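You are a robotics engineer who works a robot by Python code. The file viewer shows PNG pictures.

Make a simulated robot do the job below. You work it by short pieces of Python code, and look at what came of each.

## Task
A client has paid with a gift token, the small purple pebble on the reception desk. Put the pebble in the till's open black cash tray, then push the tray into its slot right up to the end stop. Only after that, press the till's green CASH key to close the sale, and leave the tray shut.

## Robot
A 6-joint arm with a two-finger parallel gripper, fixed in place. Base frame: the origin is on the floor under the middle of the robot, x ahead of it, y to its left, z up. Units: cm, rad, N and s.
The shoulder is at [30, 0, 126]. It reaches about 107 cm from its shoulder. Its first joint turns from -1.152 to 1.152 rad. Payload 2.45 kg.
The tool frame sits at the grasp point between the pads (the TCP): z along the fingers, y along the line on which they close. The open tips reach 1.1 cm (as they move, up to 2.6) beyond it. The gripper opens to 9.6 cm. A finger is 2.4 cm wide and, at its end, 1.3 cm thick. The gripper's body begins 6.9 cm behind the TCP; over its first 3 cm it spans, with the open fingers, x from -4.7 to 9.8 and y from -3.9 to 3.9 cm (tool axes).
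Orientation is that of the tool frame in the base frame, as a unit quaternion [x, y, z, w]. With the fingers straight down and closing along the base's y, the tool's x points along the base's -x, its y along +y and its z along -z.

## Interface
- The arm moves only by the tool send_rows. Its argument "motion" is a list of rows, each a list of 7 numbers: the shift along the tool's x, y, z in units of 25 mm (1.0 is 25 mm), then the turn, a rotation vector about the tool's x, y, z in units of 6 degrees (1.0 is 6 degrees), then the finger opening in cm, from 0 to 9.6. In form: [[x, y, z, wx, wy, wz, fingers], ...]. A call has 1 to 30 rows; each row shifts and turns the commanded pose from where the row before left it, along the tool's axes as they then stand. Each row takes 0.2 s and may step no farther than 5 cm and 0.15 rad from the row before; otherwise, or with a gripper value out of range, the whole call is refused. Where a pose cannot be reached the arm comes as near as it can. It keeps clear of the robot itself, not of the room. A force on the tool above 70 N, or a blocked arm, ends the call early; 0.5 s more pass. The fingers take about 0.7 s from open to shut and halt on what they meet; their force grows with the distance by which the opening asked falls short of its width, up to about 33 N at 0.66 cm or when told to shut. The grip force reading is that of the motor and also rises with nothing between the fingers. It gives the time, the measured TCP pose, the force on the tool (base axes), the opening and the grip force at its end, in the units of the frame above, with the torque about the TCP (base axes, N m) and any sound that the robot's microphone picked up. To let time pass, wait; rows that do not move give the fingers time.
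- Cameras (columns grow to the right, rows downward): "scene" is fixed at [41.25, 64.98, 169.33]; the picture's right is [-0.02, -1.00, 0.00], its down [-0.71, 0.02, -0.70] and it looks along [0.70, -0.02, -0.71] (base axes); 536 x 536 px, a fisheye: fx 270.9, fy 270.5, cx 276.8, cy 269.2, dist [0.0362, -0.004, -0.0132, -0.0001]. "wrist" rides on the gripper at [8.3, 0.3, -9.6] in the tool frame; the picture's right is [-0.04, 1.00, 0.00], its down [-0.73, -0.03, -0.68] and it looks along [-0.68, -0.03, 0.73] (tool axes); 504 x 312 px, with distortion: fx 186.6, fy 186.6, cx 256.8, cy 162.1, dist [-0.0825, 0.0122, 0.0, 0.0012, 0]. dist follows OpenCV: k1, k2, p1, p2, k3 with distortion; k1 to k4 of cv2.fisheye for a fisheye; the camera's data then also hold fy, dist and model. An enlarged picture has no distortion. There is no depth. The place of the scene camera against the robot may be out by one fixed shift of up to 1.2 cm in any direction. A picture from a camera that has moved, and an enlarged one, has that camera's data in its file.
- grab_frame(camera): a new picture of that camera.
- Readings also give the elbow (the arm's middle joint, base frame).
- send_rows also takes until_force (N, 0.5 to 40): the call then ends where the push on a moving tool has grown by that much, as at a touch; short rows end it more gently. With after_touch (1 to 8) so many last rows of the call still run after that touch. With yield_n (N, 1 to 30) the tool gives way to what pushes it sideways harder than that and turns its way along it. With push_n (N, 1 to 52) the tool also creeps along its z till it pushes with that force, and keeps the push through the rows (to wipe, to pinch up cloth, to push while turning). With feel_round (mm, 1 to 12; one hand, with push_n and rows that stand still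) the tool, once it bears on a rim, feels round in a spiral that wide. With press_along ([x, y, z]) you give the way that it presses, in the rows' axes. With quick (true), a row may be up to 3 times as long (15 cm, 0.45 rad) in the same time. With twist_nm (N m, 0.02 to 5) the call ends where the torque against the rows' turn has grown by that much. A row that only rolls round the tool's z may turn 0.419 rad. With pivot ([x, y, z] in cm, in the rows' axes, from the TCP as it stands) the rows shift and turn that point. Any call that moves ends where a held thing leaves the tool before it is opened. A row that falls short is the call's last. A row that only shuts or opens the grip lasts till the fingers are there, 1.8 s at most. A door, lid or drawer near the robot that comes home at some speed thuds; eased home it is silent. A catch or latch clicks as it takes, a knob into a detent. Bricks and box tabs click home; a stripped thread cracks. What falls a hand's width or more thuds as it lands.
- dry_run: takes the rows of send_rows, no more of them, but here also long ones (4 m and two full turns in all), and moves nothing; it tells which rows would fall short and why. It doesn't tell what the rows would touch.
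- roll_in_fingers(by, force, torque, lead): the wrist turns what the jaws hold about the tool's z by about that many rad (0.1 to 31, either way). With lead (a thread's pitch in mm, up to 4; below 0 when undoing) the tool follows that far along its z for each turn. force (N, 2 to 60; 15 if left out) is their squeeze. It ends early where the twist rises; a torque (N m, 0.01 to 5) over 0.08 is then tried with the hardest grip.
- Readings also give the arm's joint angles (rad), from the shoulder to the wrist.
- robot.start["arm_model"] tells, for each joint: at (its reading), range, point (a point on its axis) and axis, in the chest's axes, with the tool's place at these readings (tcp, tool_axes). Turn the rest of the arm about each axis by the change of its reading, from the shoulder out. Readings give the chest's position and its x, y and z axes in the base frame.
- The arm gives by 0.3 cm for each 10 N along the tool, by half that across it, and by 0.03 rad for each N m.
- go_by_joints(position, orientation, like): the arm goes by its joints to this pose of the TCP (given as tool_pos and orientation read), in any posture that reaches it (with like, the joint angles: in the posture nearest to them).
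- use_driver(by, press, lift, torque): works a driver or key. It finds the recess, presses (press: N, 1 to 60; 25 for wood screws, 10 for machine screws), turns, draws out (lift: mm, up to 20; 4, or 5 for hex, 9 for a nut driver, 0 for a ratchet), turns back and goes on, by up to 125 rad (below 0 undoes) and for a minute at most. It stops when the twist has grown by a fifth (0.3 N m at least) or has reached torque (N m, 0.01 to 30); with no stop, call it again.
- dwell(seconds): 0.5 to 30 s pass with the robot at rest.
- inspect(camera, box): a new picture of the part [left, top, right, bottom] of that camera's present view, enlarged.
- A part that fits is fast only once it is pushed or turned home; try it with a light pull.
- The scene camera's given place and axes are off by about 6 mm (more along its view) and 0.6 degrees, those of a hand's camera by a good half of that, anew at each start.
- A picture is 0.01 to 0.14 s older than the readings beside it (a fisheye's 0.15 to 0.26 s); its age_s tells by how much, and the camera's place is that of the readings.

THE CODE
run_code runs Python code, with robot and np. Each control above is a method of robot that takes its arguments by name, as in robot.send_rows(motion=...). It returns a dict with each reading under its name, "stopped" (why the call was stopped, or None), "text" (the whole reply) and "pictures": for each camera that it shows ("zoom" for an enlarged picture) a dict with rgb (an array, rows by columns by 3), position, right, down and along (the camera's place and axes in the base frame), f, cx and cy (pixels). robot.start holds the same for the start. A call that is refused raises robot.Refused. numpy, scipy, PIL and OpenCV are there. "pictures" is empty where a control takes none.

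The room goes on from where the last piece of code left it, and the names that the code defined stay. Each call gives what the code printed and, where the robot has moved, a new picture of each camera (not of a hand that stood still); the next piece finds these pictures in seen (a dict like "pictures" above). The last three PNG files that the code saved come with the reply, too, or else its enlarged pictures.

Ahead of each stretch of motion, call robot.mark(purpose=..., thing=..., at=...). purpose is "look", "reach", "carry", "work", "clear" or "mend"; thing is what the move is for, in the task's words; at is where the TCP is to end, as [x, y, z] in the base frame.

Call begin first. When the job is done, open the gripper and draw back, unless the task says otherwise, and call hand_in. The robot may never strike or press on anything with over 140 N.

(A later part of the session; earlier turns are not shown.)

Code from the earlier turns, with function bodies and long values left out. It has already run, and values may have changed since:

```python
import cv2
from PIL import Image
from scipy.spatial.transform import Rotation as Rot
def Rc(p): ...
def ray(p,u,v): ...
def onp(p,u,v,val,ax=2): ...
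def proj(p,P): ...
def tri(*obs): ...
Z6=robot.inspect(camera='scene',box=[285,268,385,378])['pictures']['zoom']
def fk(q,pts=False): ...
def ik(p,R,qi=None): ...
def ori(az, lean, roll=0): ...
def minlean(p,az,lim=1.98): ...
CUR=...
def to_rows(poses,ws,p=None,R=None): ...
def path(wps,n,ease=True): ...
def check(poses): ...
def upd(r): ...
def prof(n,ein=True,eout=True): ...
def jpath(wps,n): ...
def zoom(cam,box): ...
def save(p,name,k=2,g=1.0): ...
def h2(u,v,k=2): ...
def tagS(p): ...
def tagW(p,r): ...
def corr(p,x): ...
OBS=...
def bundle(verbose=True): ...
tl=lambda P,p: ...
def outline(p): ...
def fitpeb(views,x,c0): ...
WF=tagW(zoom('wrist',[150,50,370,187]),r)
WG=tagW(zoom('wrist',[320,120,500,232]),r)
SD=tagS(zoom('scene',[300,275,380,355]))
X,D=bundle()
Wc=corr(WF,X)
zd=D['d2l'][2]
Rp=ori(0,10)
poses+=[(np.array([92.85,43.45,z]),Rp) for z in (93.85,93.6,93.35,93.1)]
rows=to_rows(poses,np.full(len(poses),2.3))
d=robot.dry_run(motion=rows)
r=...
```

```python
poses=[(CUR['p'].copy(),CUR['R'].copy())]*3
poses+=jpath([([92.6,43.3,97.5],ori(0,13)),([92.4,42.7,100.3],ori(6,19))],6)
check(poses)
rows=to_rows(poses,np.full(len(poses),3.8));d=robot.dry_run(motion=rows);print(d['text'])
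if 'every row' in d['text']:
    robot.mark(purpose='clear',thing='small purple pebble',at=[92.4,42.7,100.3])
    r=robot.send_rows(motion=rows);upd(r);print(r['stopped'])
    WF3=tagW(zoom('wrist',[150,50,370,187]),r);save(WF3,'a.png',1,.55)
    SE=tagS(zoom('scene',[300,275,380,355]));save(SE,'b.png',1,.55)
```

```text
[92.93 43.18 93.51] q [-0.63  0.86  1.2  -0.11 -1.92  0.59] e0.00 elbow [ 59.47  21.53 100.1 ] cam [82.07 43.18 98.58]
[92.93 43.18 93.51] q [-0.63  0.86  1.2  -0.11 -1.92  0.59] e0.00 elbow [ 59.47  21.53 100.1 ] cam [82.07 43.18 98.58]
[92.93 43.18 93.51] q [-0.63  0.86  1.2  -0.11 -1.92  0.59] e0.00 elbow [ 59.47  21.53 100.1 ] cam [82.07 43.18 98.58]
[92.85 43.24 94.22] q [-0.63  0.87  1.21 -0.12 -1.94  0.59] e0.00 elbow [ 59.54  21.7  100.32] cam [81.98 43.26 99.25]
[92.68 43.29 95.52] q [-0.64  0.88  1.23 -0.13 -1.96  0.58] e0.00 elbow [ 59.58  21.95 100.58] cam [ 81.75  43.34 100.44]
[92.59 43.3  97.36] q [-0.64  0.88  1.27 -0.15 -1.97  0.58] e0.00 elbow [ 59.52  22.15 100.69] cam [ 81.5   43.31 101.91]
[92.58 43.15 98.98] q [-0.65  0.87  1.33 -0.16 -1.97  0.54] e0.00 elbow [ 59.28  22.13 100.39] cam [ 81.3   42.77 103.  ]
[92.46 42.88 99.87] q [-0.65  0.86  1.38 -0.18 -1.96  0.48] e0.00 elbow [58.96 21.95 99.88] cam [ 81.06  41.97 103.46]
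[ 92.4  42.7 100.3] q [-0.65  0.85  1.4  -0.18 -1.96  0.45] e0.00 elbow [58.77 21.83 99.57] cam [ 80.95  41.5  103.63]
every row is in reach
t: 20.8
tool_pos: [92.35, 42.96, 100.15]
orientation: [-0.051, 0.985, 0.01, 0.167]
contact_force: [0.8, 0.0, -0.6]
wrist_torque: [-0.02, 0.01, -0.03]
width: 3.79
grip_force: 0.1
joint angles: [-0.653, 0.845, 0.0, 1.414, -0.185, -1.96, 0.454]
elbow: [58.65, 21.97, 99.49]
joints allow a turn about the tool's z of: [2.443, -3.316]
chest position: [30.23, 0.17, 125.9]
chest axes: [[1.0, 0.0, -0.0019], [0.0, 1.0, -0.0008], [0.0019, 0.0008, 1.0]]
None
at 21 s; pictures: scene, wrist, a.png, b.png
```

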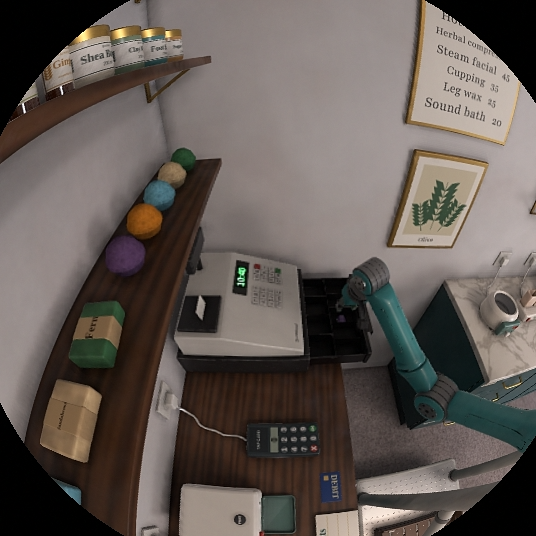

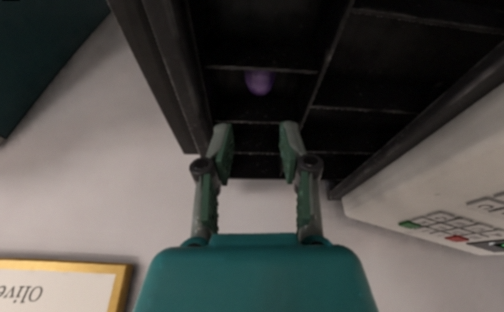

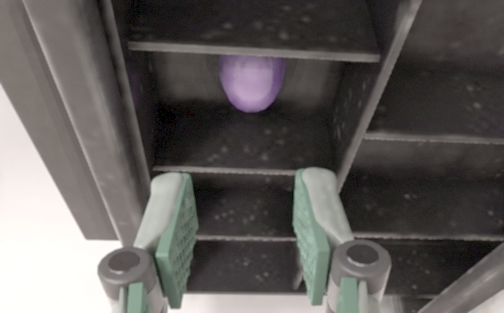

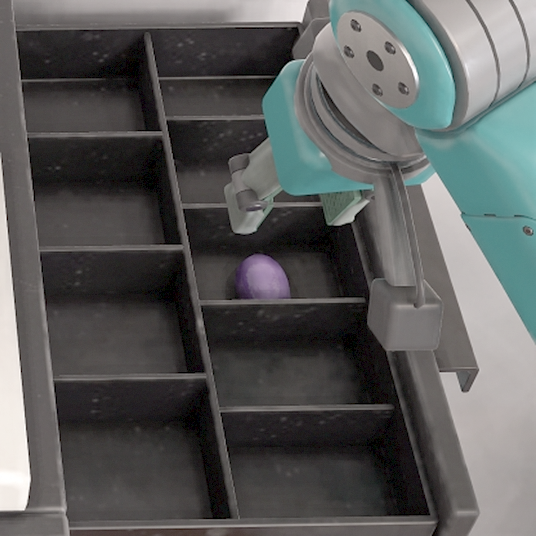

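```python
WH=tagW(zoom('wrist',[384,195,504,270]),r);r5=r
def tips(p,R,w=0): return np.array([p+R@[x,y,2.6] for x in (-1.2,1.2) for y in (-w/2-1.3,w/2+1.3)])
Rq=ori(90,36)
wps=[([92.8,35,100.8],ori(42,28)),([93,30.3,98.6],ori(76,36)),([93,30.7,95.3],Rq)]
poses=jpath(wps,16);check(poses)
ws=np.clip(np.linspace(3.8,-3,16),0,None)
for (p,R),w in zip(poses,ws):
    t=tips(p,R,w);print('ymax %.1f zmin %.1f'%(t[:,1].max(),t[:,2].min()),end='; ')
rows=to_rows(poses,ws);d=robot.dry_run(motion=rows);print(d['text'],np.linalg.norm(np.array(rows)[:,3:6],axis=1).max())
check([(np.array([93,y,95.3]),Rq) for y in (32,40,46,52,53)])
```

```text
[ 92.42  42.54 100.26] q [-0.65  0.84  1.42 -0.17 -1.95  0.43] e0.00 elbow [58.63 21.53 99.17] cam [ 80.97  41.   103.45]
[ 92.54  41.71 100.48] q [-0.63  0.82  1.46 -0.15 -1.94  0.37] e0.00 elbow [58.58 20.79 98.55] cam [ 81.14  39.51 103.48]
[ 92.64  40.5  100.82] q [-0.61  0.8   1.52 -0.11 -1.94  0.28] e0.00 elbow [58.5  19.71 97.67] cam [ 81.4   37.32 103.5 ]
[ 92.67  38.96 101.2 ] q [-0.57  0.76  1.58 -0.06 -1.93  0.16] e0.00 elbow [58.37 18.3  96.62] cam [ 81.78  34.5  103.47]
[ 92.65  37.53 101.41] q [-0.54  0.74  1.64 -0.   -1.92  0.05] e0.00 elbow [58.27 16.96 95.72] cam [ 82.27  31.86 103.3 ]
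[ 92.66  36.25 101.33] q [-0.51  0.72  1.67  0.06 -1.91 -0.07] e0.00 elbow [58.23 15.69 95.  ] cam [ 82.94  29.43 102.96]
[ 92.78  35.11 100.87] q [-0.48  0.7   1.69  0.12 -1.91 -0.18] e0.00 elbow [58.29 14.51 94.48] cam [ 83.85  27.25 102.37]
[ 93.    33.98 100.16] q [-0.44  0.69  1.69  0.2  -1.91 -0.29] e0.00 elbow [58.46 13.28 94.09] cam [ 84.99  25.17 101.57]
[93.18 32.77 99.55] q [-0.4   0.68  1.68  0.29 -1.9  -0.39] e0.00 elbow [58.66 11.92 93.73] cam [ 86.21  23.09 100.73]
[93.26 31.62 99.1 ] q [-0.35  0.67  1.68  0.38 -1.9  -0.49] e0.00 elbow [58.84 10.6  93.43] cam [87.41 21.19 99.92]
[93.23 30.73 98.82] q [-0.32  0.66  1.67  0.47 -1.9  -0.59] e0.00 elbow [58.99  9.48 93.22] cam [88.57 19.69 99.19]
[93.08 30.3  98.65] q [-0.29  0.65  1.66  0.54 -1.9  -0.7 ] e0.00 elbow [59.1   8.73 93.1 ] cam [89.68 18.8  98.6 ]
[92.94 30.38 98.12] q [-0.28  0.66  1.63  0.59 -1.9  -0.81] e0.00 elbow [59.24  8.42 93.15] cam [90.86 18.58 97.85]
[92.98 30.5  96.82] q [-0.28  0.66  1.58  0.62 -1.91 -0.9 ] e0.00 elbow [59.48  8.32 93.34] cam [91.93 18.56 96.59]
[93.   30.62 95.8 ] q [-0.27  0.67  1.54  0.64 -1.92 -0.96] e0.00 elbow [59.68  8.31 93.52] cam [92.65 18.64 95.6 ]
[93.  30.7 95.3] q [-0.27  0.67  1.52  0.65 -1.92 -0.98] e0.00 elbow [59.78  8.33 93.62] cam [93.   18.72 95.12]
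ymax 46.0 zmin 97.4; ymax 45.0 zmin 97.6; ymax 43.7 zmin 97.9; ymax 42.1 zmin 98.3; ymax 40.6 zmin 98.5; ymax 39.2 zmin 98.5; ymax 38.0 zmin 98.0; ymax 36.8 zmin 97.3; ymax 35.5 zmin 96.7; ymax 34.3 zmin 96.2; ymax 33.5 zmin 96.0; ymax 33.1 zmin 95.8; ymax 33.1 zmin 95.3; ymax 33.1 zmin 94.0; ymax 33.2 zmin 93.0; ymax 33.2 zmin 92.5; every row is in reach 1.13015845492124
[93.  32.  95.3] q [-0.29  0.68  1.51  0.64 -1.9  -0.98] e0.00 elbow [59.84  8.97 93.85] cam [93.   20.02 95.12]
[93.  40.  95.3] q [-0.41  0.74  1.4   0.59 -1.81 -0.93] e0.00 elbow [60.28 12.95 95.68] cam [93.   28.02 95.12]
[93.  46.  95.3] q [-0.48  0.79  1.28  0.56 -1.73 -0.9 ] e0.00 elbow [60.68 16.04 97.62] cam [93.   34.02 95.12]
[93.  52.  95.3] q [-0.55  0.87  1.14  0.52 -1.63 -0.88] e0.00 elbow [ 61.12  19.23 100.22] cam [93.   40.02 95.12]
[93.  53.  95.3] q [-0.57  0.88  1.11  0.52 -1.62 -0.88] e0.00 elbow [ 61.2   19.78 100.74] cam [93.   41.02 95.12]
at 21 s; pictures: scene, wrist, 050_zoom.png
```

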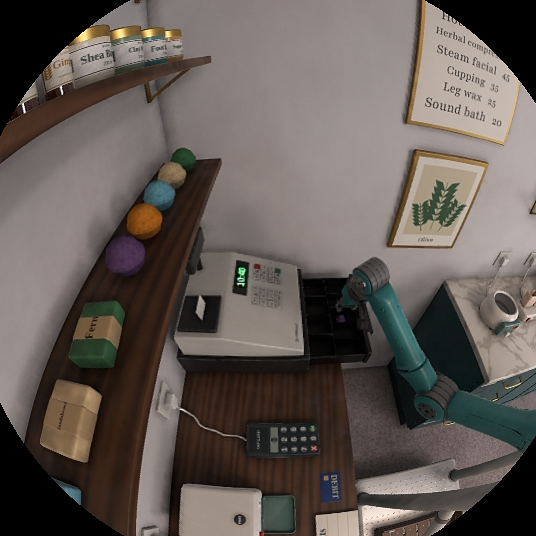

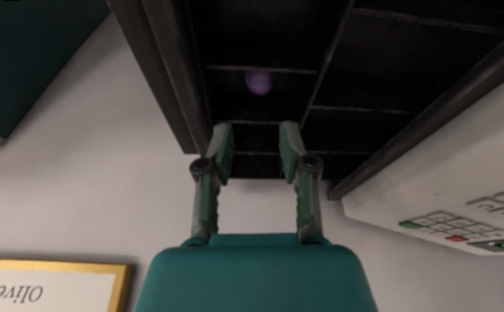

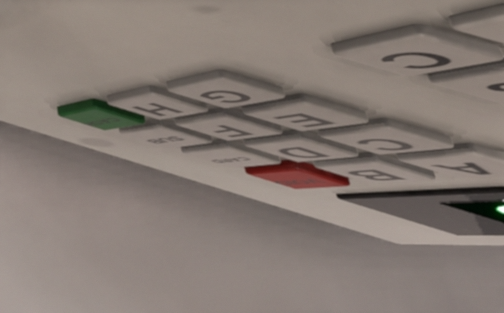

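```python
robot.mark(purpose='reach',thing='black cash tray',at=[93,30.7,95.3])
r=robot.send_rows(motion=rows);upd(r);r6=r;print(r['stopped'])
WI=tagW(zoom('wrist',[130,60,380,215]),r);save(WI,'a.png',2,.6)
SF=tagS(zoom('scene',[335,285,405,355]));save(SF,'b.png',2,.6)
```

```text
t: 24.4
tool_pos: [93.05, 30.5, 95.4]
orientation: [0.673, -0.672, -0.219, -0.216]
contact_force: [-0.1, 0.0, -0.1]
wrist_torque: [-0.02, 0.01, -0.01]
width: 0.0
grip_force: 26.6
joint angles: [-0.272, 0.67, 0.0, 1.531, 0.648, -1.93, -0.983]
elbow: [59.81, 8.27, 93.39]
joints allow a turn about the tool's z of: [3.84, -1.92]
chest position: [30.24, 0.11, 125.9]
chest axes: [[1.0, -0.0001, -0.002], [0.0001, 1.0, -0.0004], [0.002, 0.0004, 1.0]]
None
at 24 s; pictures: scene, wrist, a.png, b.png
```

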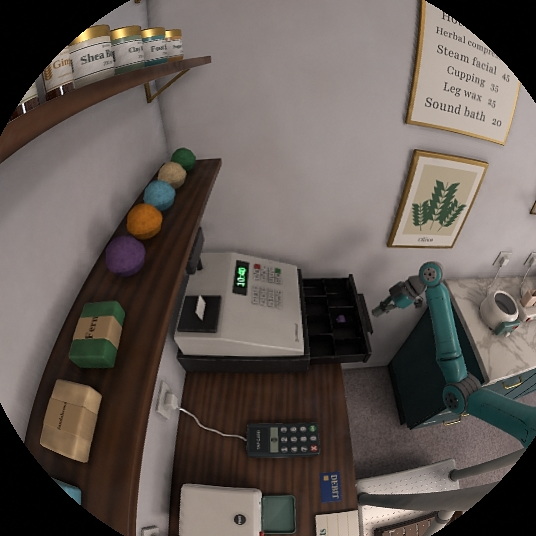

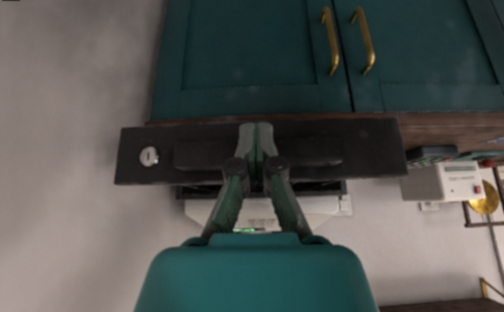

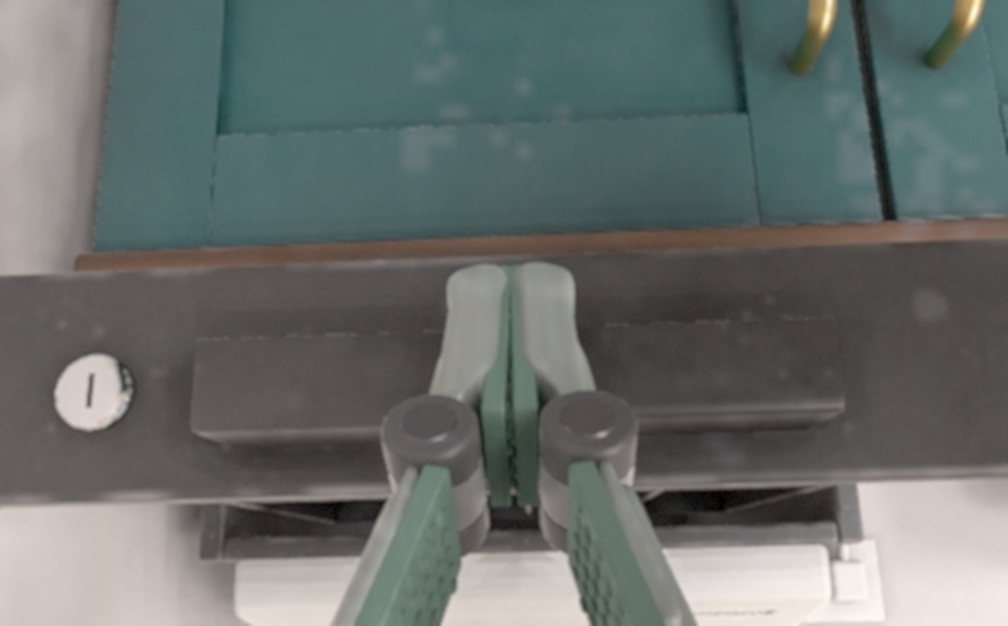

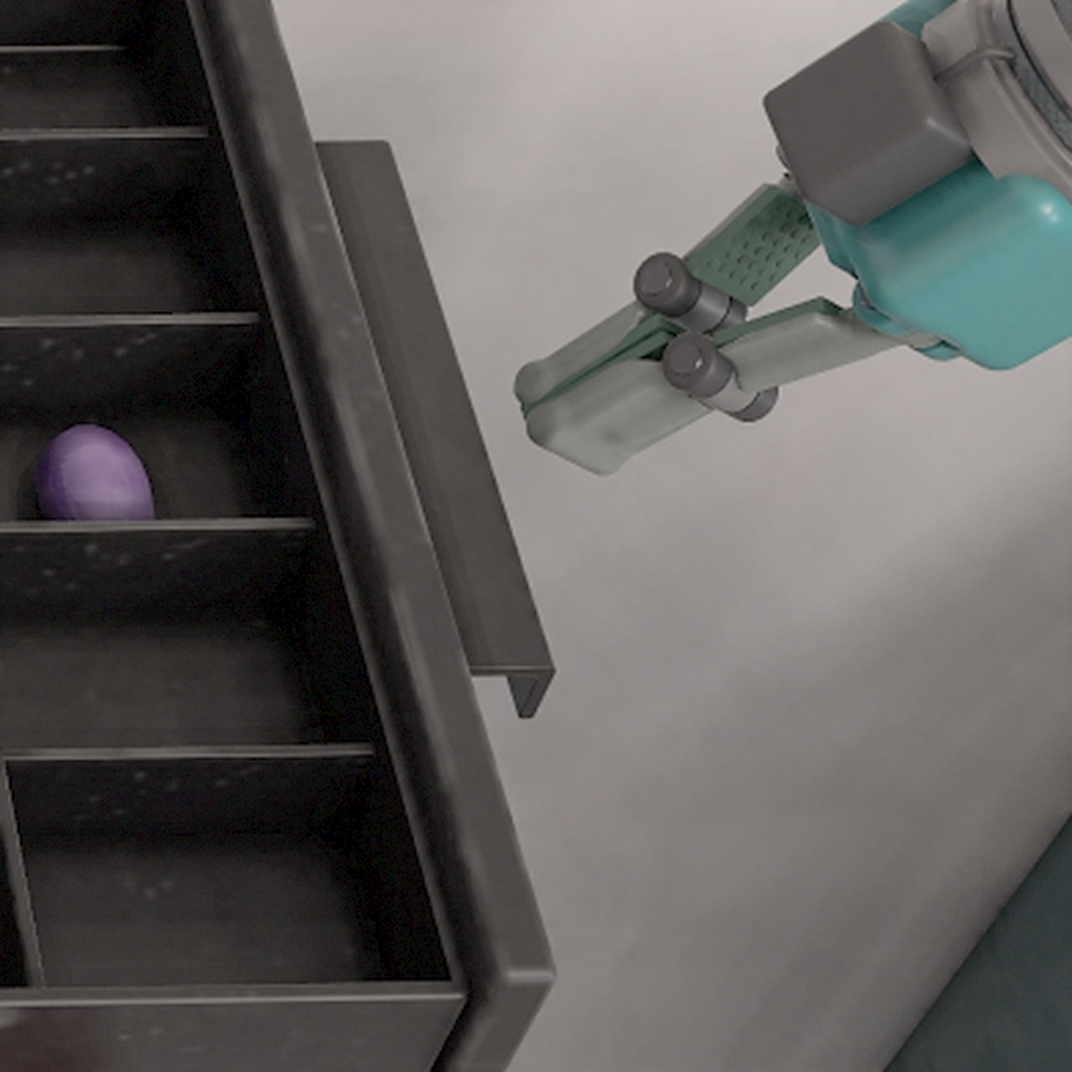

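```python
print(tri((corr(WI,X),*h2(845,400)),(corr(SF,X),*h2(554,669))),tri((corr(WI,X),*h2(191,430)),(corr(SF,X),*h2(388,142))),tri((corr(WI,X),*h2(836,318)),(corr(SF,X),*h2(531,716))))
ys=np.r_[np.linspace(32,50,10),50.6,51.2,51.8,52.4,53.0]
poses=[(np.array([93.05,y,95.3]),Rq) for y in ys]
rows=to_rows(poses,np.zeros(len(poses)));d=robot.dry_run(motion=rows);print(d['text'])
if 'every row' in d['text']:
    robot.mark(purpose='work',thing='black cash tray',at=[93,51.6,95.3])
    r=robot.send_rows(motion=rows,until_force=18);upd(r);r7=r
    WJ=tagW(zoom('wrist',[100,60,420,258]),r);save(WJ,'a.png',2,.6)
    SG=tagS(zoom('scene',[255,262,365,372]));save(SG,'b.png',2,.6)
```

```text
(array([85.08, 34.62, 94.8 ]), [0.08, 0.08]) (array([101.05,  34.78,  95.03]), [0.02, 0.02]) (array([85.04, 34.65, 92.71]), [0.08, 0.08])
every row is in reach
t: 33.2
tool_pos: [93.05, 50.03, 95.28]
orientation: [-0.672, 0.675, 0.217, 0.214]
contact_force: [-1.1, -3.2, 0.5]
wrist_torque: [-0.03, -0.01, 0.05]
width: 0.0
grip_force: 26.7
joint angles: [-0.532, 0.84, 0.0, 1.199, 0.529, -1.676, -0.88]
elbow: [61.06, 18.35, 99.31]
joints allow a turn about the tool's z of: [3.84, -2.094]
chest position: [30.24, 0.16, 125.9]
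chest axes: [[1.0, 0.0003, -0.002], [-0.0003, 1.0, -0.0006], [0.002, 0.0006, 1.0]]
heard: click
stopped in row 12: the force on the tool changed by as much as was asked; the commanded pose now lies on the row's line, as far along as the tool got
at 33 s; pictures: scene, wrist, a.png, b.png
```

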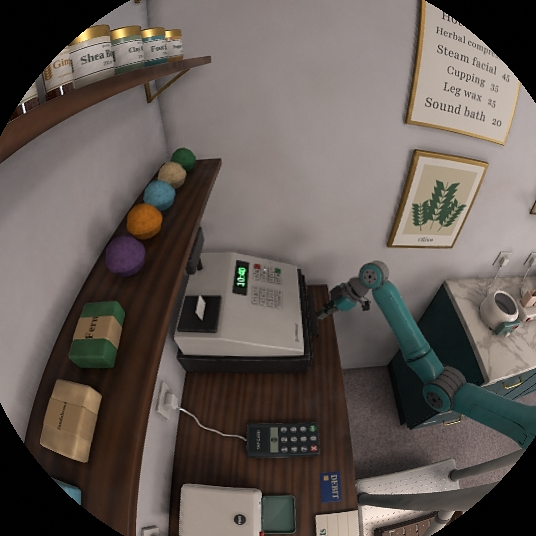

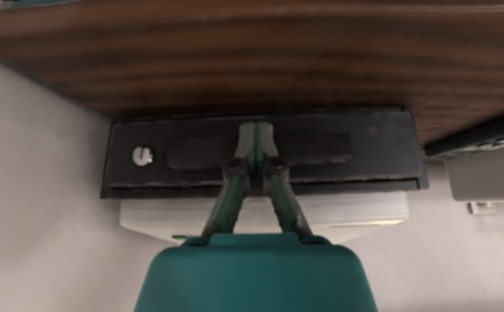

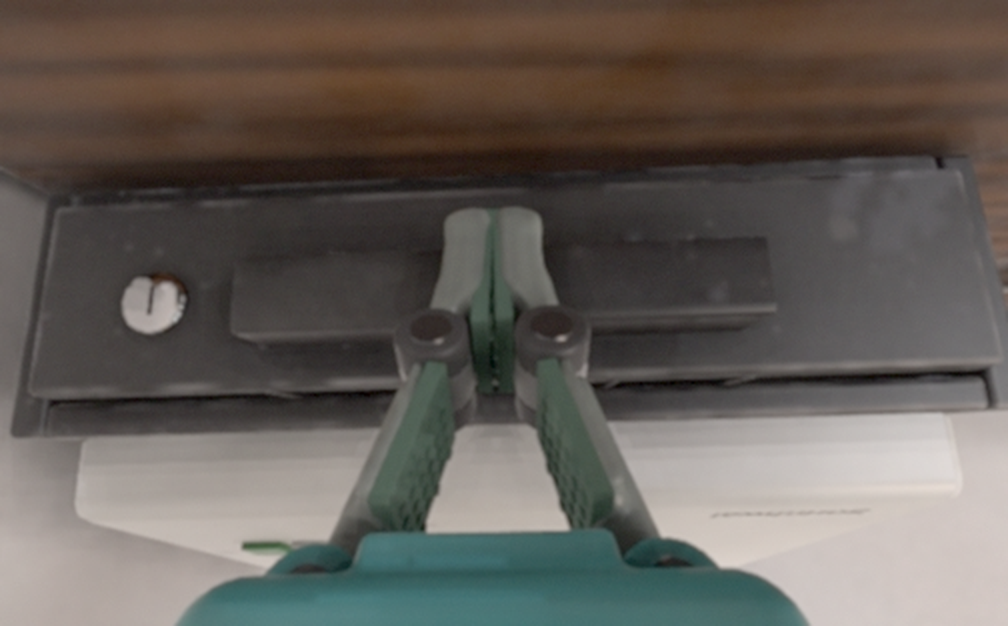

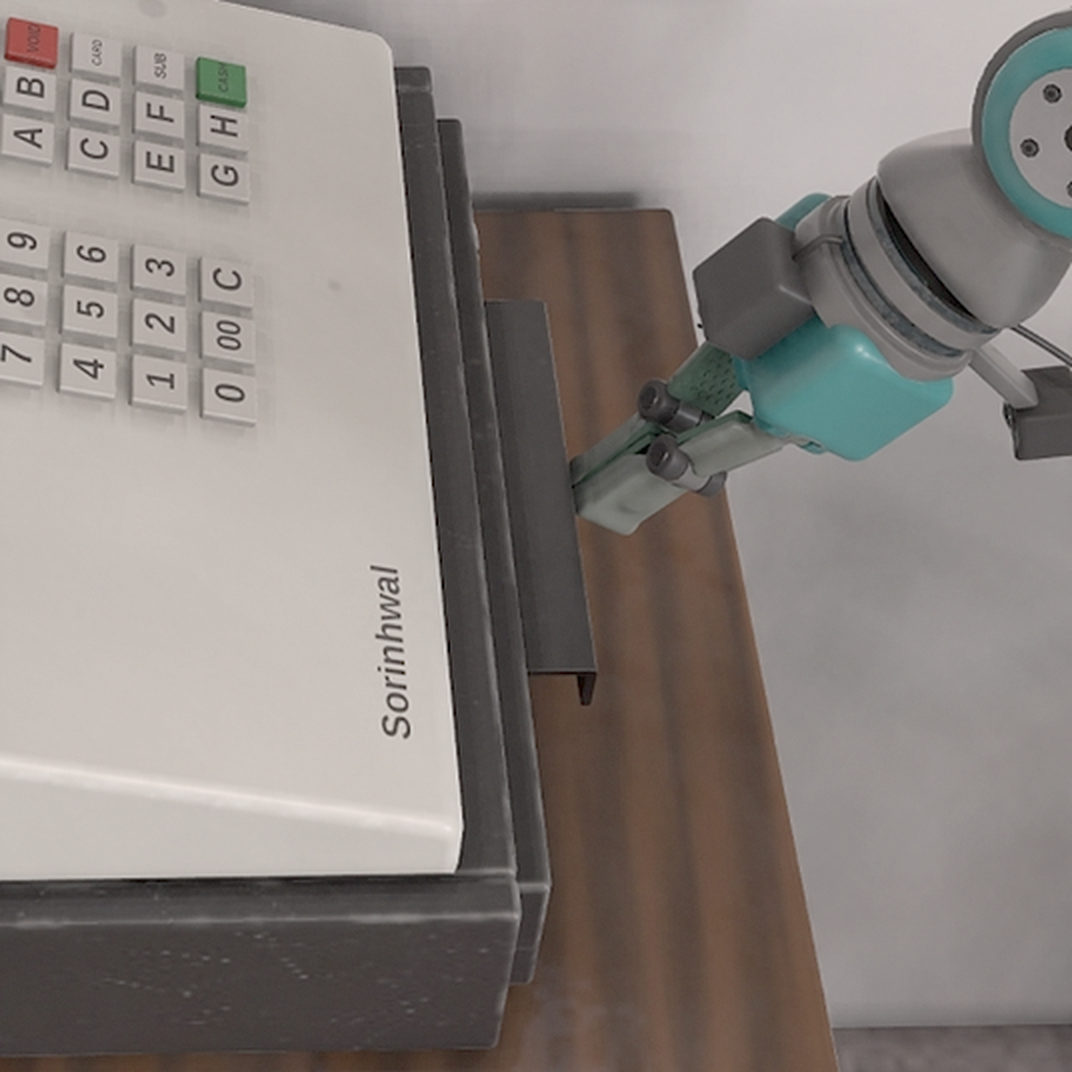

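```python
SH=tagS(zoom('scene',[290,340,325,375]));save(SH,'a.png',2,.5)
SI=tagS(zoom('scene',[288,262,323,297]));save(SI,'b.png',2,.5)
WK=tagW(zoom('wrist',[340,95,450,205]),r);save(WK,'c.png',2,.5)
c=corr(SG,X)
print('front top outer',onp(c,*h2(551,886),96.41),'was',onp(corr(SF,X),*h2(553,973),96.41))
print('handle',onp(c,*h2(596,671),94.9),'was',onp(corr(SF,X),*h2(554,669),94.9))
print('base top',onp(c,*h2(518,914),97.71),onp(c,*h2(497,1046),88.2))
print('far: plate outer',onp(c,*h2(460,121),96.41),'housing',onp(c,*h2(431,68),97.75))
print('plate inner (open)',onp(corr(SF,X),*h2(500,973),96.41),onp(corr(Z6,X),*h2(622,60),96.41),onp(corr(Z6,X),*h2(655,58),96.41))
```

```text
front top outer [76.76 55.36 96.41] was [76.77 37.4  96.41]
handle [85.15 52.77 94.9 ] was [85.11 34.69 94.9 ]
base top [75.25 56.64 97.71] [75.22 56.61 88.2 ]
far: plate outer [109.43  55.42  96.41] housing [111.15  56.54  97.75]
plate inner (open) [76.8  38.55 96.41] [109.24  38.68  96.41] [109.32  37.3   96.41]
at 33 s; pictures: a.png, b.png, c.png
```

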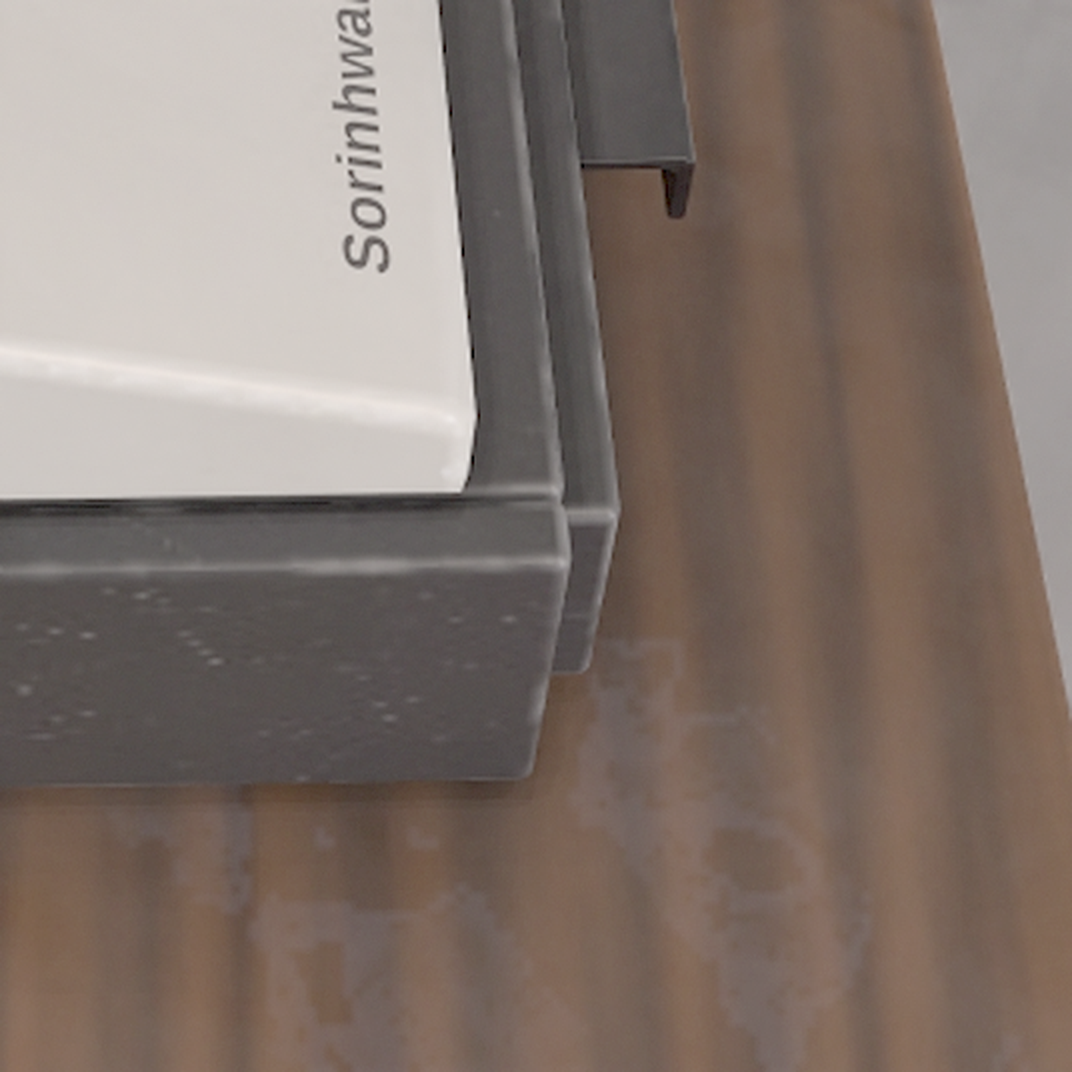

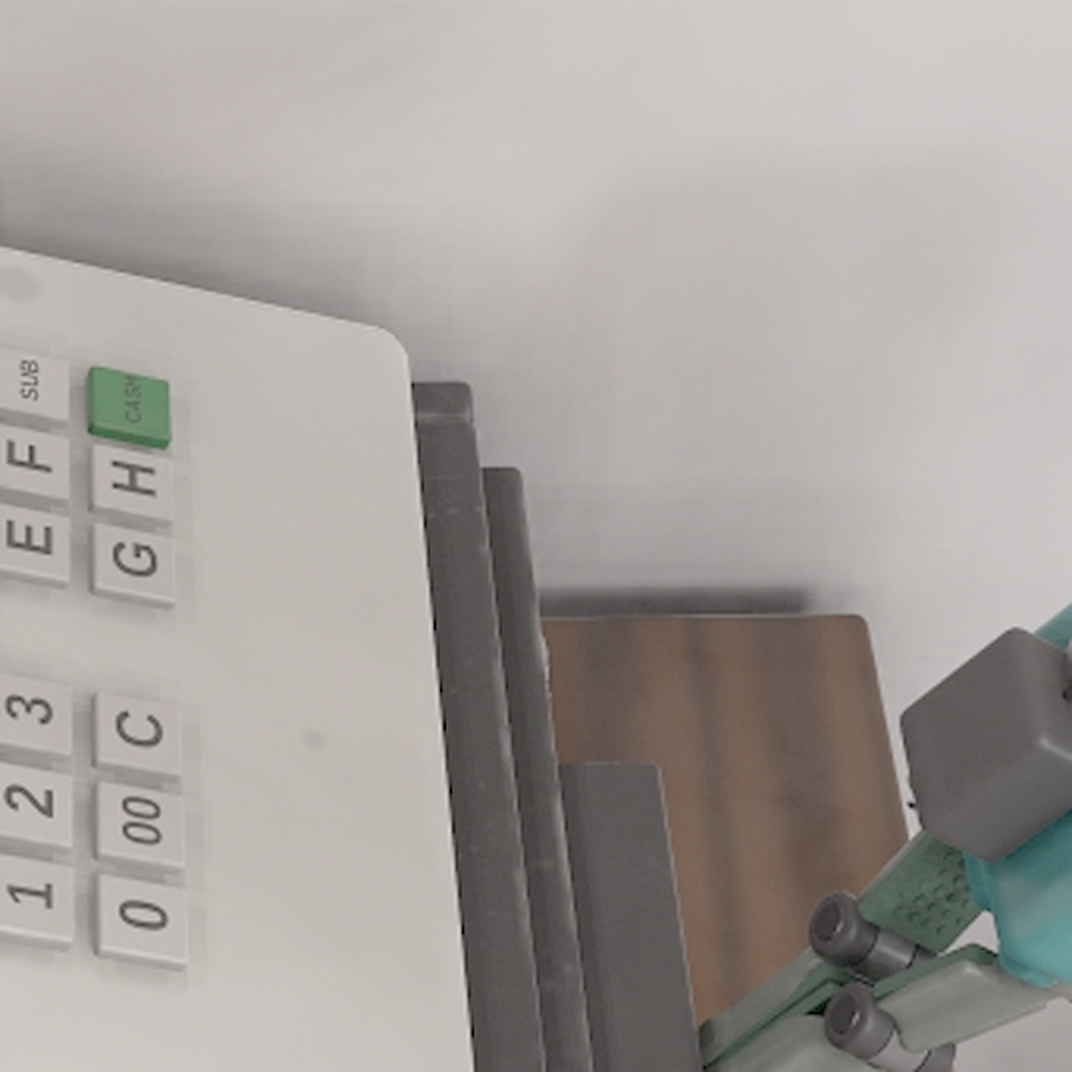

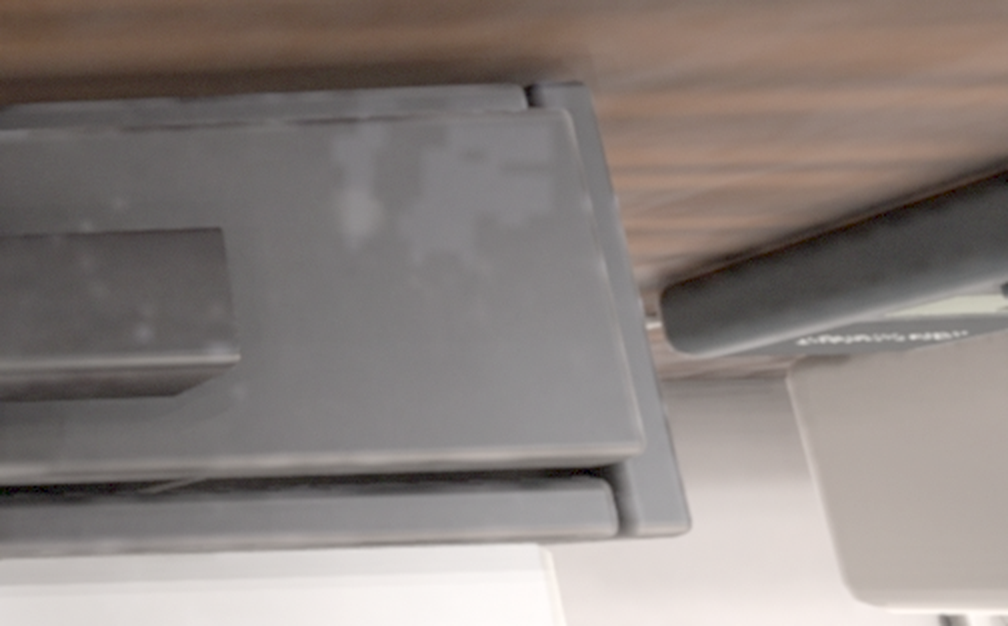

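```python
SK=tagS(zoom('scene',[255,255,291,291]));save(SK,'a.png',2)
def crop(p,box,k,name,g=1):
    im=np.clip(255*(p['rgb']/255.)**g,0,255).astype(np.uint8)
    c=Image.fromarray(im).crop(box);c.resize((c.width*k,c.height*k),Image.BICUBIC).save(name)
crop(WH,(40,60,200,160),6,'b.png',.7)
WL=tagW(zoom('wrist',[160,218,224,258]),r);save(WL,'c.png',2,.8)
```

```text
at 33 s; pictures: a.png, b.png, c.png
```

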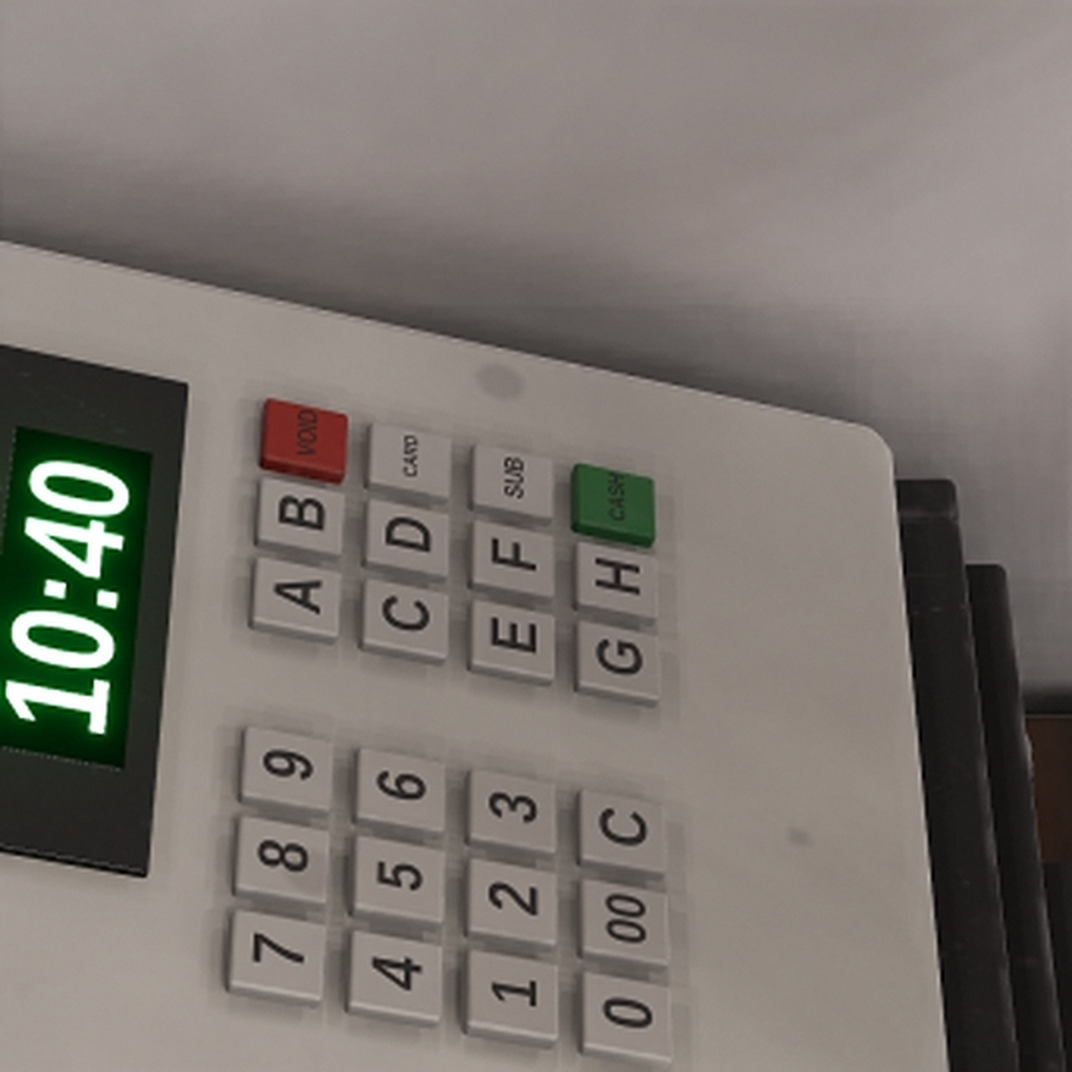

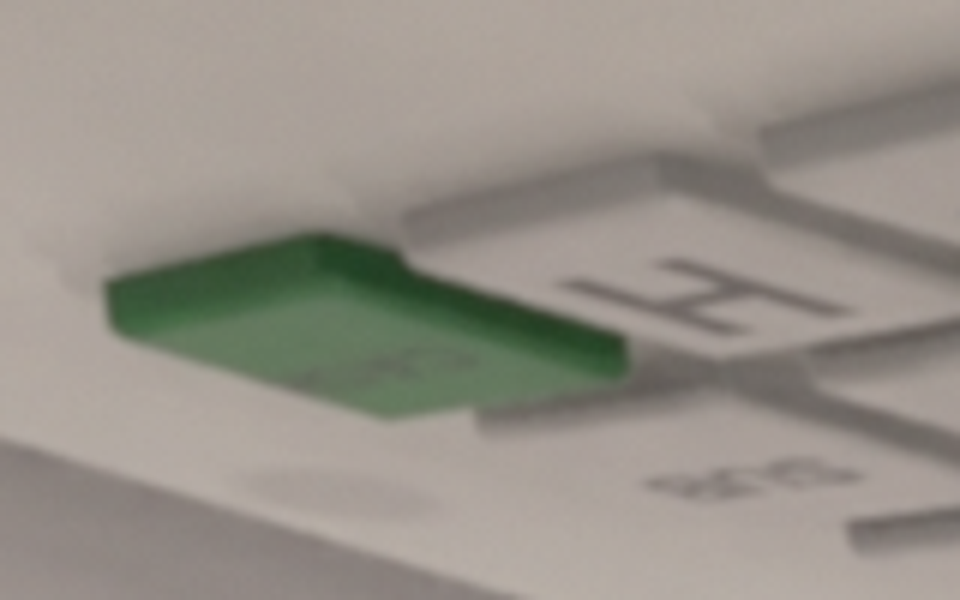

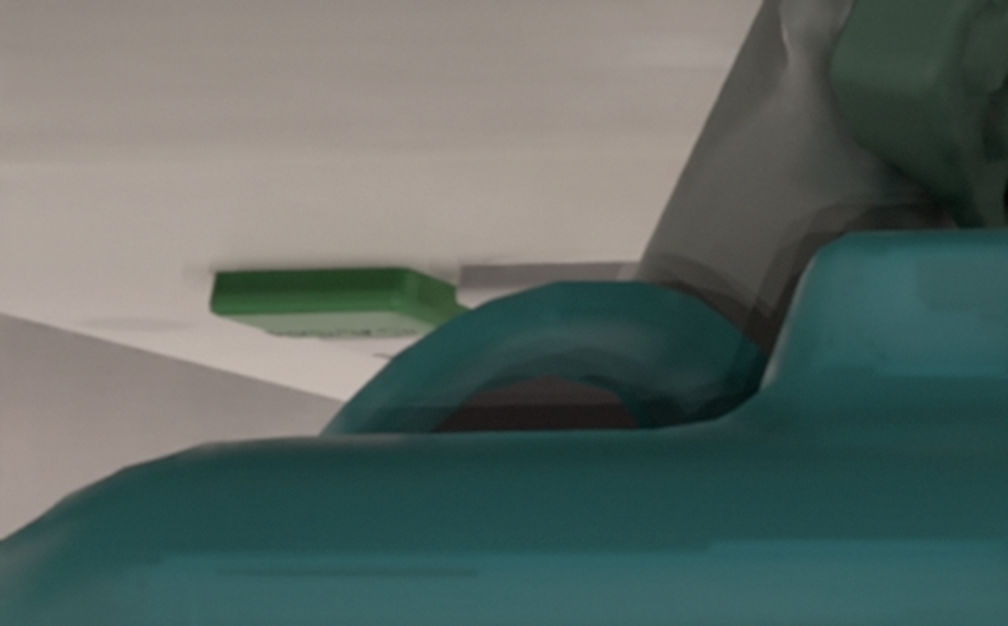

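```python
c6=lambda u,v:(40+(u+.5)/6-.5,60+(v+.5)/6-.5)
OBS['k_ff']=[(WH,*c6(112,333)),(SK,*h2(655,477)),(WL,*h2(209,314))]   # +x, front
OBS['k_nf']=[(WH,*c6(332,288)),(SK,*h2(655,537)),(WL,*h2(407,311))]   # -x, front
OBS['k_nb']=[(WH,*c6(628,375)),(SK,*h2(573,524))]
OBS['k_fb']=[(WH,*c6(388,421)),(SK,*h2(575,463))]
OBS['H']=[(WH,*c6(706,298)),(SK,*h2(618,578))]
OBS['SUB']=[(WH,*c6(755,481)),(SK,*h2(514,478))]
OBS['void']=[(WH,297,178),(SK,*h2(305,436))]
OBS['cash']=[(WH,*c6(362,356)),(SK,*h2(614,500)),(WL,*h2(338,325))]
OBS['handle_top'].append((WI,*h2(845,400)));OBS['handle_far'].append((WI,*h2(191,430)))
OBS['handle_shut']=[(WK,*h2(240,357)),(SH,*h2(694,161))]
X,D=bundle()
KC=np.mean([D[k] for k in ('k_ff','k_nf','k_nb','k_fb')],0);print(KC,D['cash'],np.degrees(np.arctan2(*(D['void']-D['cash'])[[2,1]])))
```

```text
x [ 0.48  0.63 -0.85  0.59 -0.19  0.53  0.29  0.14 -0.4  -0.    0.43  0.01] cost 13.200609806257857
front_top [76.79 37.37 96.49] [0.07, 0.07]
front_bot [76.81 37.23 89.59] [0.04, 0.04]
base_bot [75.08 56.56 88.36] [0.08, 0.03, 0.1]
base_top [75.17 56.59 97.78] [0.09, 0.09]
handle_top [85.08 34.61 94.9 ] [0.04, 0.06, 0.08]
handle_bot [85.14 34.58 92.77] [0.0, 0.0]
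cash [105.15  65.01 103.42] [0.05, 0.02, 0.07]
void [105.09  71.92 105.6 ] [0.05, 0.05]
base_far [111.02  56.56  97.81] [0.02, 0.01, 0.09, 0.09]
body_corner [ 76.66  58.37 100.57] [0.01, 0.01]
side_top [76.97 38.98 95.06] [0.03, 0.03]
pebble [62.69 50.36 88.78] [0.06, 0.04, 0.07]
tipA+ [78.51 21.29 97.64] [0.01, 0.01]
tipA- [79.81 22.5  99.18] [0.05, 0.05]
ok [56.71 56.4  90.86] [0.03, 0.03]
zero [53.94 56.44 90.97] [0.01, 0.01]
tipB+ [64.3  45.98 93.8 ] [0.04, 0.04]
tipB- [64.79 47.87 95.17] [0.05, 0.05]
tipC- [59.24 49.34 95.08] [0.07, 0.07]
d2l [89.82 47.79 94.19] [0.03, 0.03]
d2r [89.65 39.26 94.41] [0.03, 0.03]
e2 [93.18 48.24 94.44] [0.06, 0.06]
d3l [96.06 47.8  94.14] [0.0, 0.0]
peb_held [90.65 43.78 98.54] [0.04, 0.04]
handle_far [101.09  34.74  95.06] [0.04, 0.04, 0.01]
k_ff [106.04  64.09 103.16] [0.08, 0.05, 0.03]
k_nf [104.14  64.1  103.17] [0.05, 0.02, 0.04]
k_nb [104.22  65.94 103.62] [0.03, 0.03]
k_fb [106.05  65.9  103.68] [0.01, 0.01]
H [102.65  64.98 103.44] [0.02, 0.02]
SUB [105.08  67.28 104.19] [0.03, 0.03]
handle_shut [85.15 52.69 94.95] [0.01, 0.01]
[105.12  65.01 103.41] [105.15  65.01 103.42] 17.526806247999804
at 33 s; pictures: none, as the robot has not moved
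```

```python
a=np.radians(17.5);ex=np.array([1.,0,0]);ey=np.array([0,np.cos(a),np.sin(a)]);N=np.cross(ex,ey)
def keyori(az,lean):
    z=ori(az,lean)[:,2];x=-(N-(N@z)*z);x/=np.linalg.norm(x);return np.array([x,np.cross(z,x),z]).T
CT=KC+0.12*ex-0.18*ey;EDGE=np.array([1.2,0,2.6])
for az,l in ((45,40),(50,41),(55,42),(60,42),(65,44),(70,45)):
    R=keyori(az,l);p=CT-R@EDGE
    print(az,l,'tilt %.1f'%np.degrees(np.arccos(-R[:,2]@N)),'edge dir',[round(float(R[:,1]@e),2) for e in (ex,ey)],p,ik(p,R,CUR['q']),ik(p+2*N,R,CUR['q'])[0])
```

```text
45 40 tilt 29.9 edge dir [-0.41, 0.91] [105.    63.88 106.04] (array([-0.69,  1.44,  0.  ,  0.21,  0.07, -0.95,  0.33]), np.float64(4.850573572232649e-12)) [-0.69  1.37  0.    0.4   0.07 -1.08  0.33]
50 41 tilt 29.4 edge dir [-0.51, 0.86] [105.04  63.86 106.04] (array([-0.68,  1.4 ,  0.  ,  0.29,  0.15, -0.99,  0.17]), np.float64(8.895824210967006e-14)) [-0.67  1.36  0.    0.42  0.15 -1.08  0.18]
55 42 tilt 29.1 edge dir [-0.61, 0.79] [105.06  63.85 106.03] (array([-0.66,  1.41,  0.  ,  0.25,  0.24, -0.97, -0.  ]), np.float64(8.973939805187567e-11)) [-0.66  1.36  0.    0.4   0.23 -1.07  0.02]
60 42 tilt 28.0 edge dir [-0.7, 0.71] [105.12  63.87 106.04] (array([-0.65,  1.44,  0.  ,  0.2 ,  0.32, -0.96, -0.17]), np.float64(0.4065285551485286)) [-0.64  1.46  0.    0.2   0.32 -0.99 -0.16]
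65 44 tilt 28.9 edge dir [-0.79, 0.61] [105.11  63.82 106.03] (array([-0.63,  1.43,  0.  ,  0.2 ,  0.42, -0.96, -0.36]), np.float64(0.4537127438749582)) [-0.62  1.45  0.    0.2   0.42 -0.99 -0.36]
70 45 tilt 29.1 edge dir [-0.87, 0.5] [105.13  63.8  106.02] (array([-0.61,  1.43,  0.  ,  0.2 ,  0.5 , -0.98, -0.53]), np.float64(0.8822822832210416)) [-0.61  1.45  0.    0.2   0.5  -1.01 -0.53]
at 33 s; pictures: none, as the robot has not moved
```

```python
RK=keyori(55,46);PK=CT-RK@EDGE;HV=PK+1.5*N
print(PK,ik(PK-0.6*N,RK,CUR['q']))
mid=lambda t:(Rot.from_matrix(Rq)*Rot.from_rotvec(t*Rot.from_matrix(Rq.T@RK).as_rotvec())).as_matrix()
wps=[([93.3,48.9,98.0],mid(.08)),([96.0,52.3,104.0],mid(.42)),([101.3,59.0,107.6],mid(.85)),(HV,RK)]
poses=path(wps,15);check(poses)
def clr(P):
    # least gap to the till's side profile (handle, plate, housing, body)
    prof_=[(52.7,88),(52.7,95),(55.35,95),(55.35,96.5),(56.6,96.5),(56.6,97.8),(58.3,97.8),(58.3,100.8),(80,107.7),(80,88)]
    c=np.array(prof_,np.float32);return min(-cv2.pointPolygonTest(c,(float(p[1]),float(p[2])),True) for p in P)
for p,R in poses: print('%.1f/%.1f'%(clr(tips(p,R)),clr([p+R@[x,y,z] for x,z in ((9.8,-6.9),(11,-10),(-4.7,-6.9)) for y in (-3.9,3.9)])),end=' ')
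rows=to_rows(poses,np.zeros(len(poses)));d=robot.dry_run(motion=rows);print(d['text'])
if 'every row' in d['text'] and min(clr(tips(p,R)) for p,R in poses[1:])>0.5:
    robot.mark(purpose='reach',thing='green CASH key',at=[float(v) for v in HV])
    r=robot.send_rows(motion=rows);upd(r);r8=r
    WM=tagW(zoom('wrist',[190,70,330,157]),r);save(WM,'a.png',2,.8)
    SM=tagS(zoom('scene',[255,245,305,295]));save(SM,'b.png',2,.8)
```

```text
[104.93  63.73 105.98] (array([-0.66,  1.27,  0.  ,  0.52,  0.25, -1.02, -0.02]), np.float64(3.0178398881484754e-13))
[93.07 49.71 95.79] q [-0.53  0.84  1.2   0.53 -1.68 -0.87] e0.00 elbow [61.08 18.11 99.36] cam [92.91 37.73 95.66]
[93.15 49.18 96.8 ] q [-0.52  0.84  1.23  0.54 -1.69 -0.84] e0.00 elbow [61.12 17.84 99.24] cam [92.72 37.21 96.56]
[93.34 48.91 98.24] q [-0.52  0.84  1.27  0.54 -1.69 -0.79] e0.00 elbow [61.24 17.71 99.28] cam [92.43 36.96 97.81]
[ 93.86  49.43 100.13] q [-0.52  0.86  1.28  0.53 -1.68 -0.71] e0.00 elbow [61.51 18.05 99.84] cam [92.09 37.6  99.46]
[ 94.67  50.51 101.96] q [-0.53  0.88  1.27  0.51 -1.65 -0.62] e0.00 elbow [ 61.87  18.73 100.78] cam [ 91.88  38.9  101.05]
[ 95.61  51.8  103.5 ] q [-0.55  0.91  1.25  0.48 -1.61 -0.52] e0.00 elbow [ 62.21  19.52 101.83] cam [ 91.78  40.5  102.38]
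[ 96.57  53.02 104.66] q [-0.56  0.94  1.22  0.45 -1.56 -0.44] e0.00 elbow [ 62.45  20.27 102.8 ] cam [ 91.78  42.11 103.35]
[ 97.66  54.42 105.77] q [-0.57  0.97  1.18  0.42 -1.51 -0.35] e0.00 elbow [ 62.71  21.14 103.97] cam [ 91.92  44.01 104.28]
[ 98.87  55.97 106.73] q [-0.59  1.    1.13  0.38 -1.46 -0.26] e0.00 elbow [ 62.99  22.11 105.38] cam [ 92.21  46.14 105.1 ]
[100.15  57.57 107.39] q [-0.61  1.04  1.05  0.34 -1.39 -0.18] e0.00 elbow [ 63.26  23.1  107.  ] cam [ 92.69  48.35 105.65]
[101.44  59.17 107.6 ] q [-0.62  1.09  0.96  0.3  -1.32 -0.11] e0.00 elbow [ 63.56  24.05 108.78] cam [ 93.37  50.5  105.79]
[102.78  60.78 107.59] q [-0.64  1.14  0.85  0.28 -1.24 -0.06] e0.00 elbow [ 63.92  24.99 110.98] cam [ 94.23  52.59 105.73]
[103.84  62.02 107.53] q [-0.64  1.19  0.73  0.26 -1.17 -0.03] e0.00 elbow [ 64.27  25.71 113.18] cam [ 94.99  54.16 105.65]
[104.56  62.86 107.46] q [-0.65  1.23  0.64  0.25 -1.11 -0.02] e0.00 elbow [ 64.54  26.21 115.06] cam [ 95.54  55.2  105.57]
[104.93  63.28 107.41] q [-0.65  1.26  0.58  0.25 -1.08 -0.01] e0.00 elbow [ 64.69  26.46 116.21] cam [ 95.83  55.71 105.52]
0.5/9.4 1.1/10.3 2.2/11.2 3.4/11.8 4.4/12.4 3.9/12.9 3.7/12.6 3.4/11.9 3.5/11.2 3.6/9.4 3.3/7.8 2.9/6.5 2.4/5.9 2.1/5.5 1.9/5.3 every row is in reach
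t: 36.6
tool_pos: [104.95, 63.13, 107.51]
orientation: [-0.288, 0.874, 0.235, 0.314]
contact_force: [0.3, 0.8, -0.6]
wrist_torque: [-0.01, 0.0, -0.01]
width: 0.0
grip_force: 26.6
joint angles: [-0.651, 1.234, 0.0, 0.642, 0.251, -1.103, -0.01]
elbow: [64.53, 26.47, 115.27]
joints allow a turn about the tool's z of: [2.967, -2.967]
chest position: [30.25, 0.19, 125.9]
chest axes: [[1.0, 0.0, -0.002], [0.0, 1.0, -0.001], [0.002, 0.001, 1.0]]
at 37 s; pictures: scene, wrist, a.png, b.png
```

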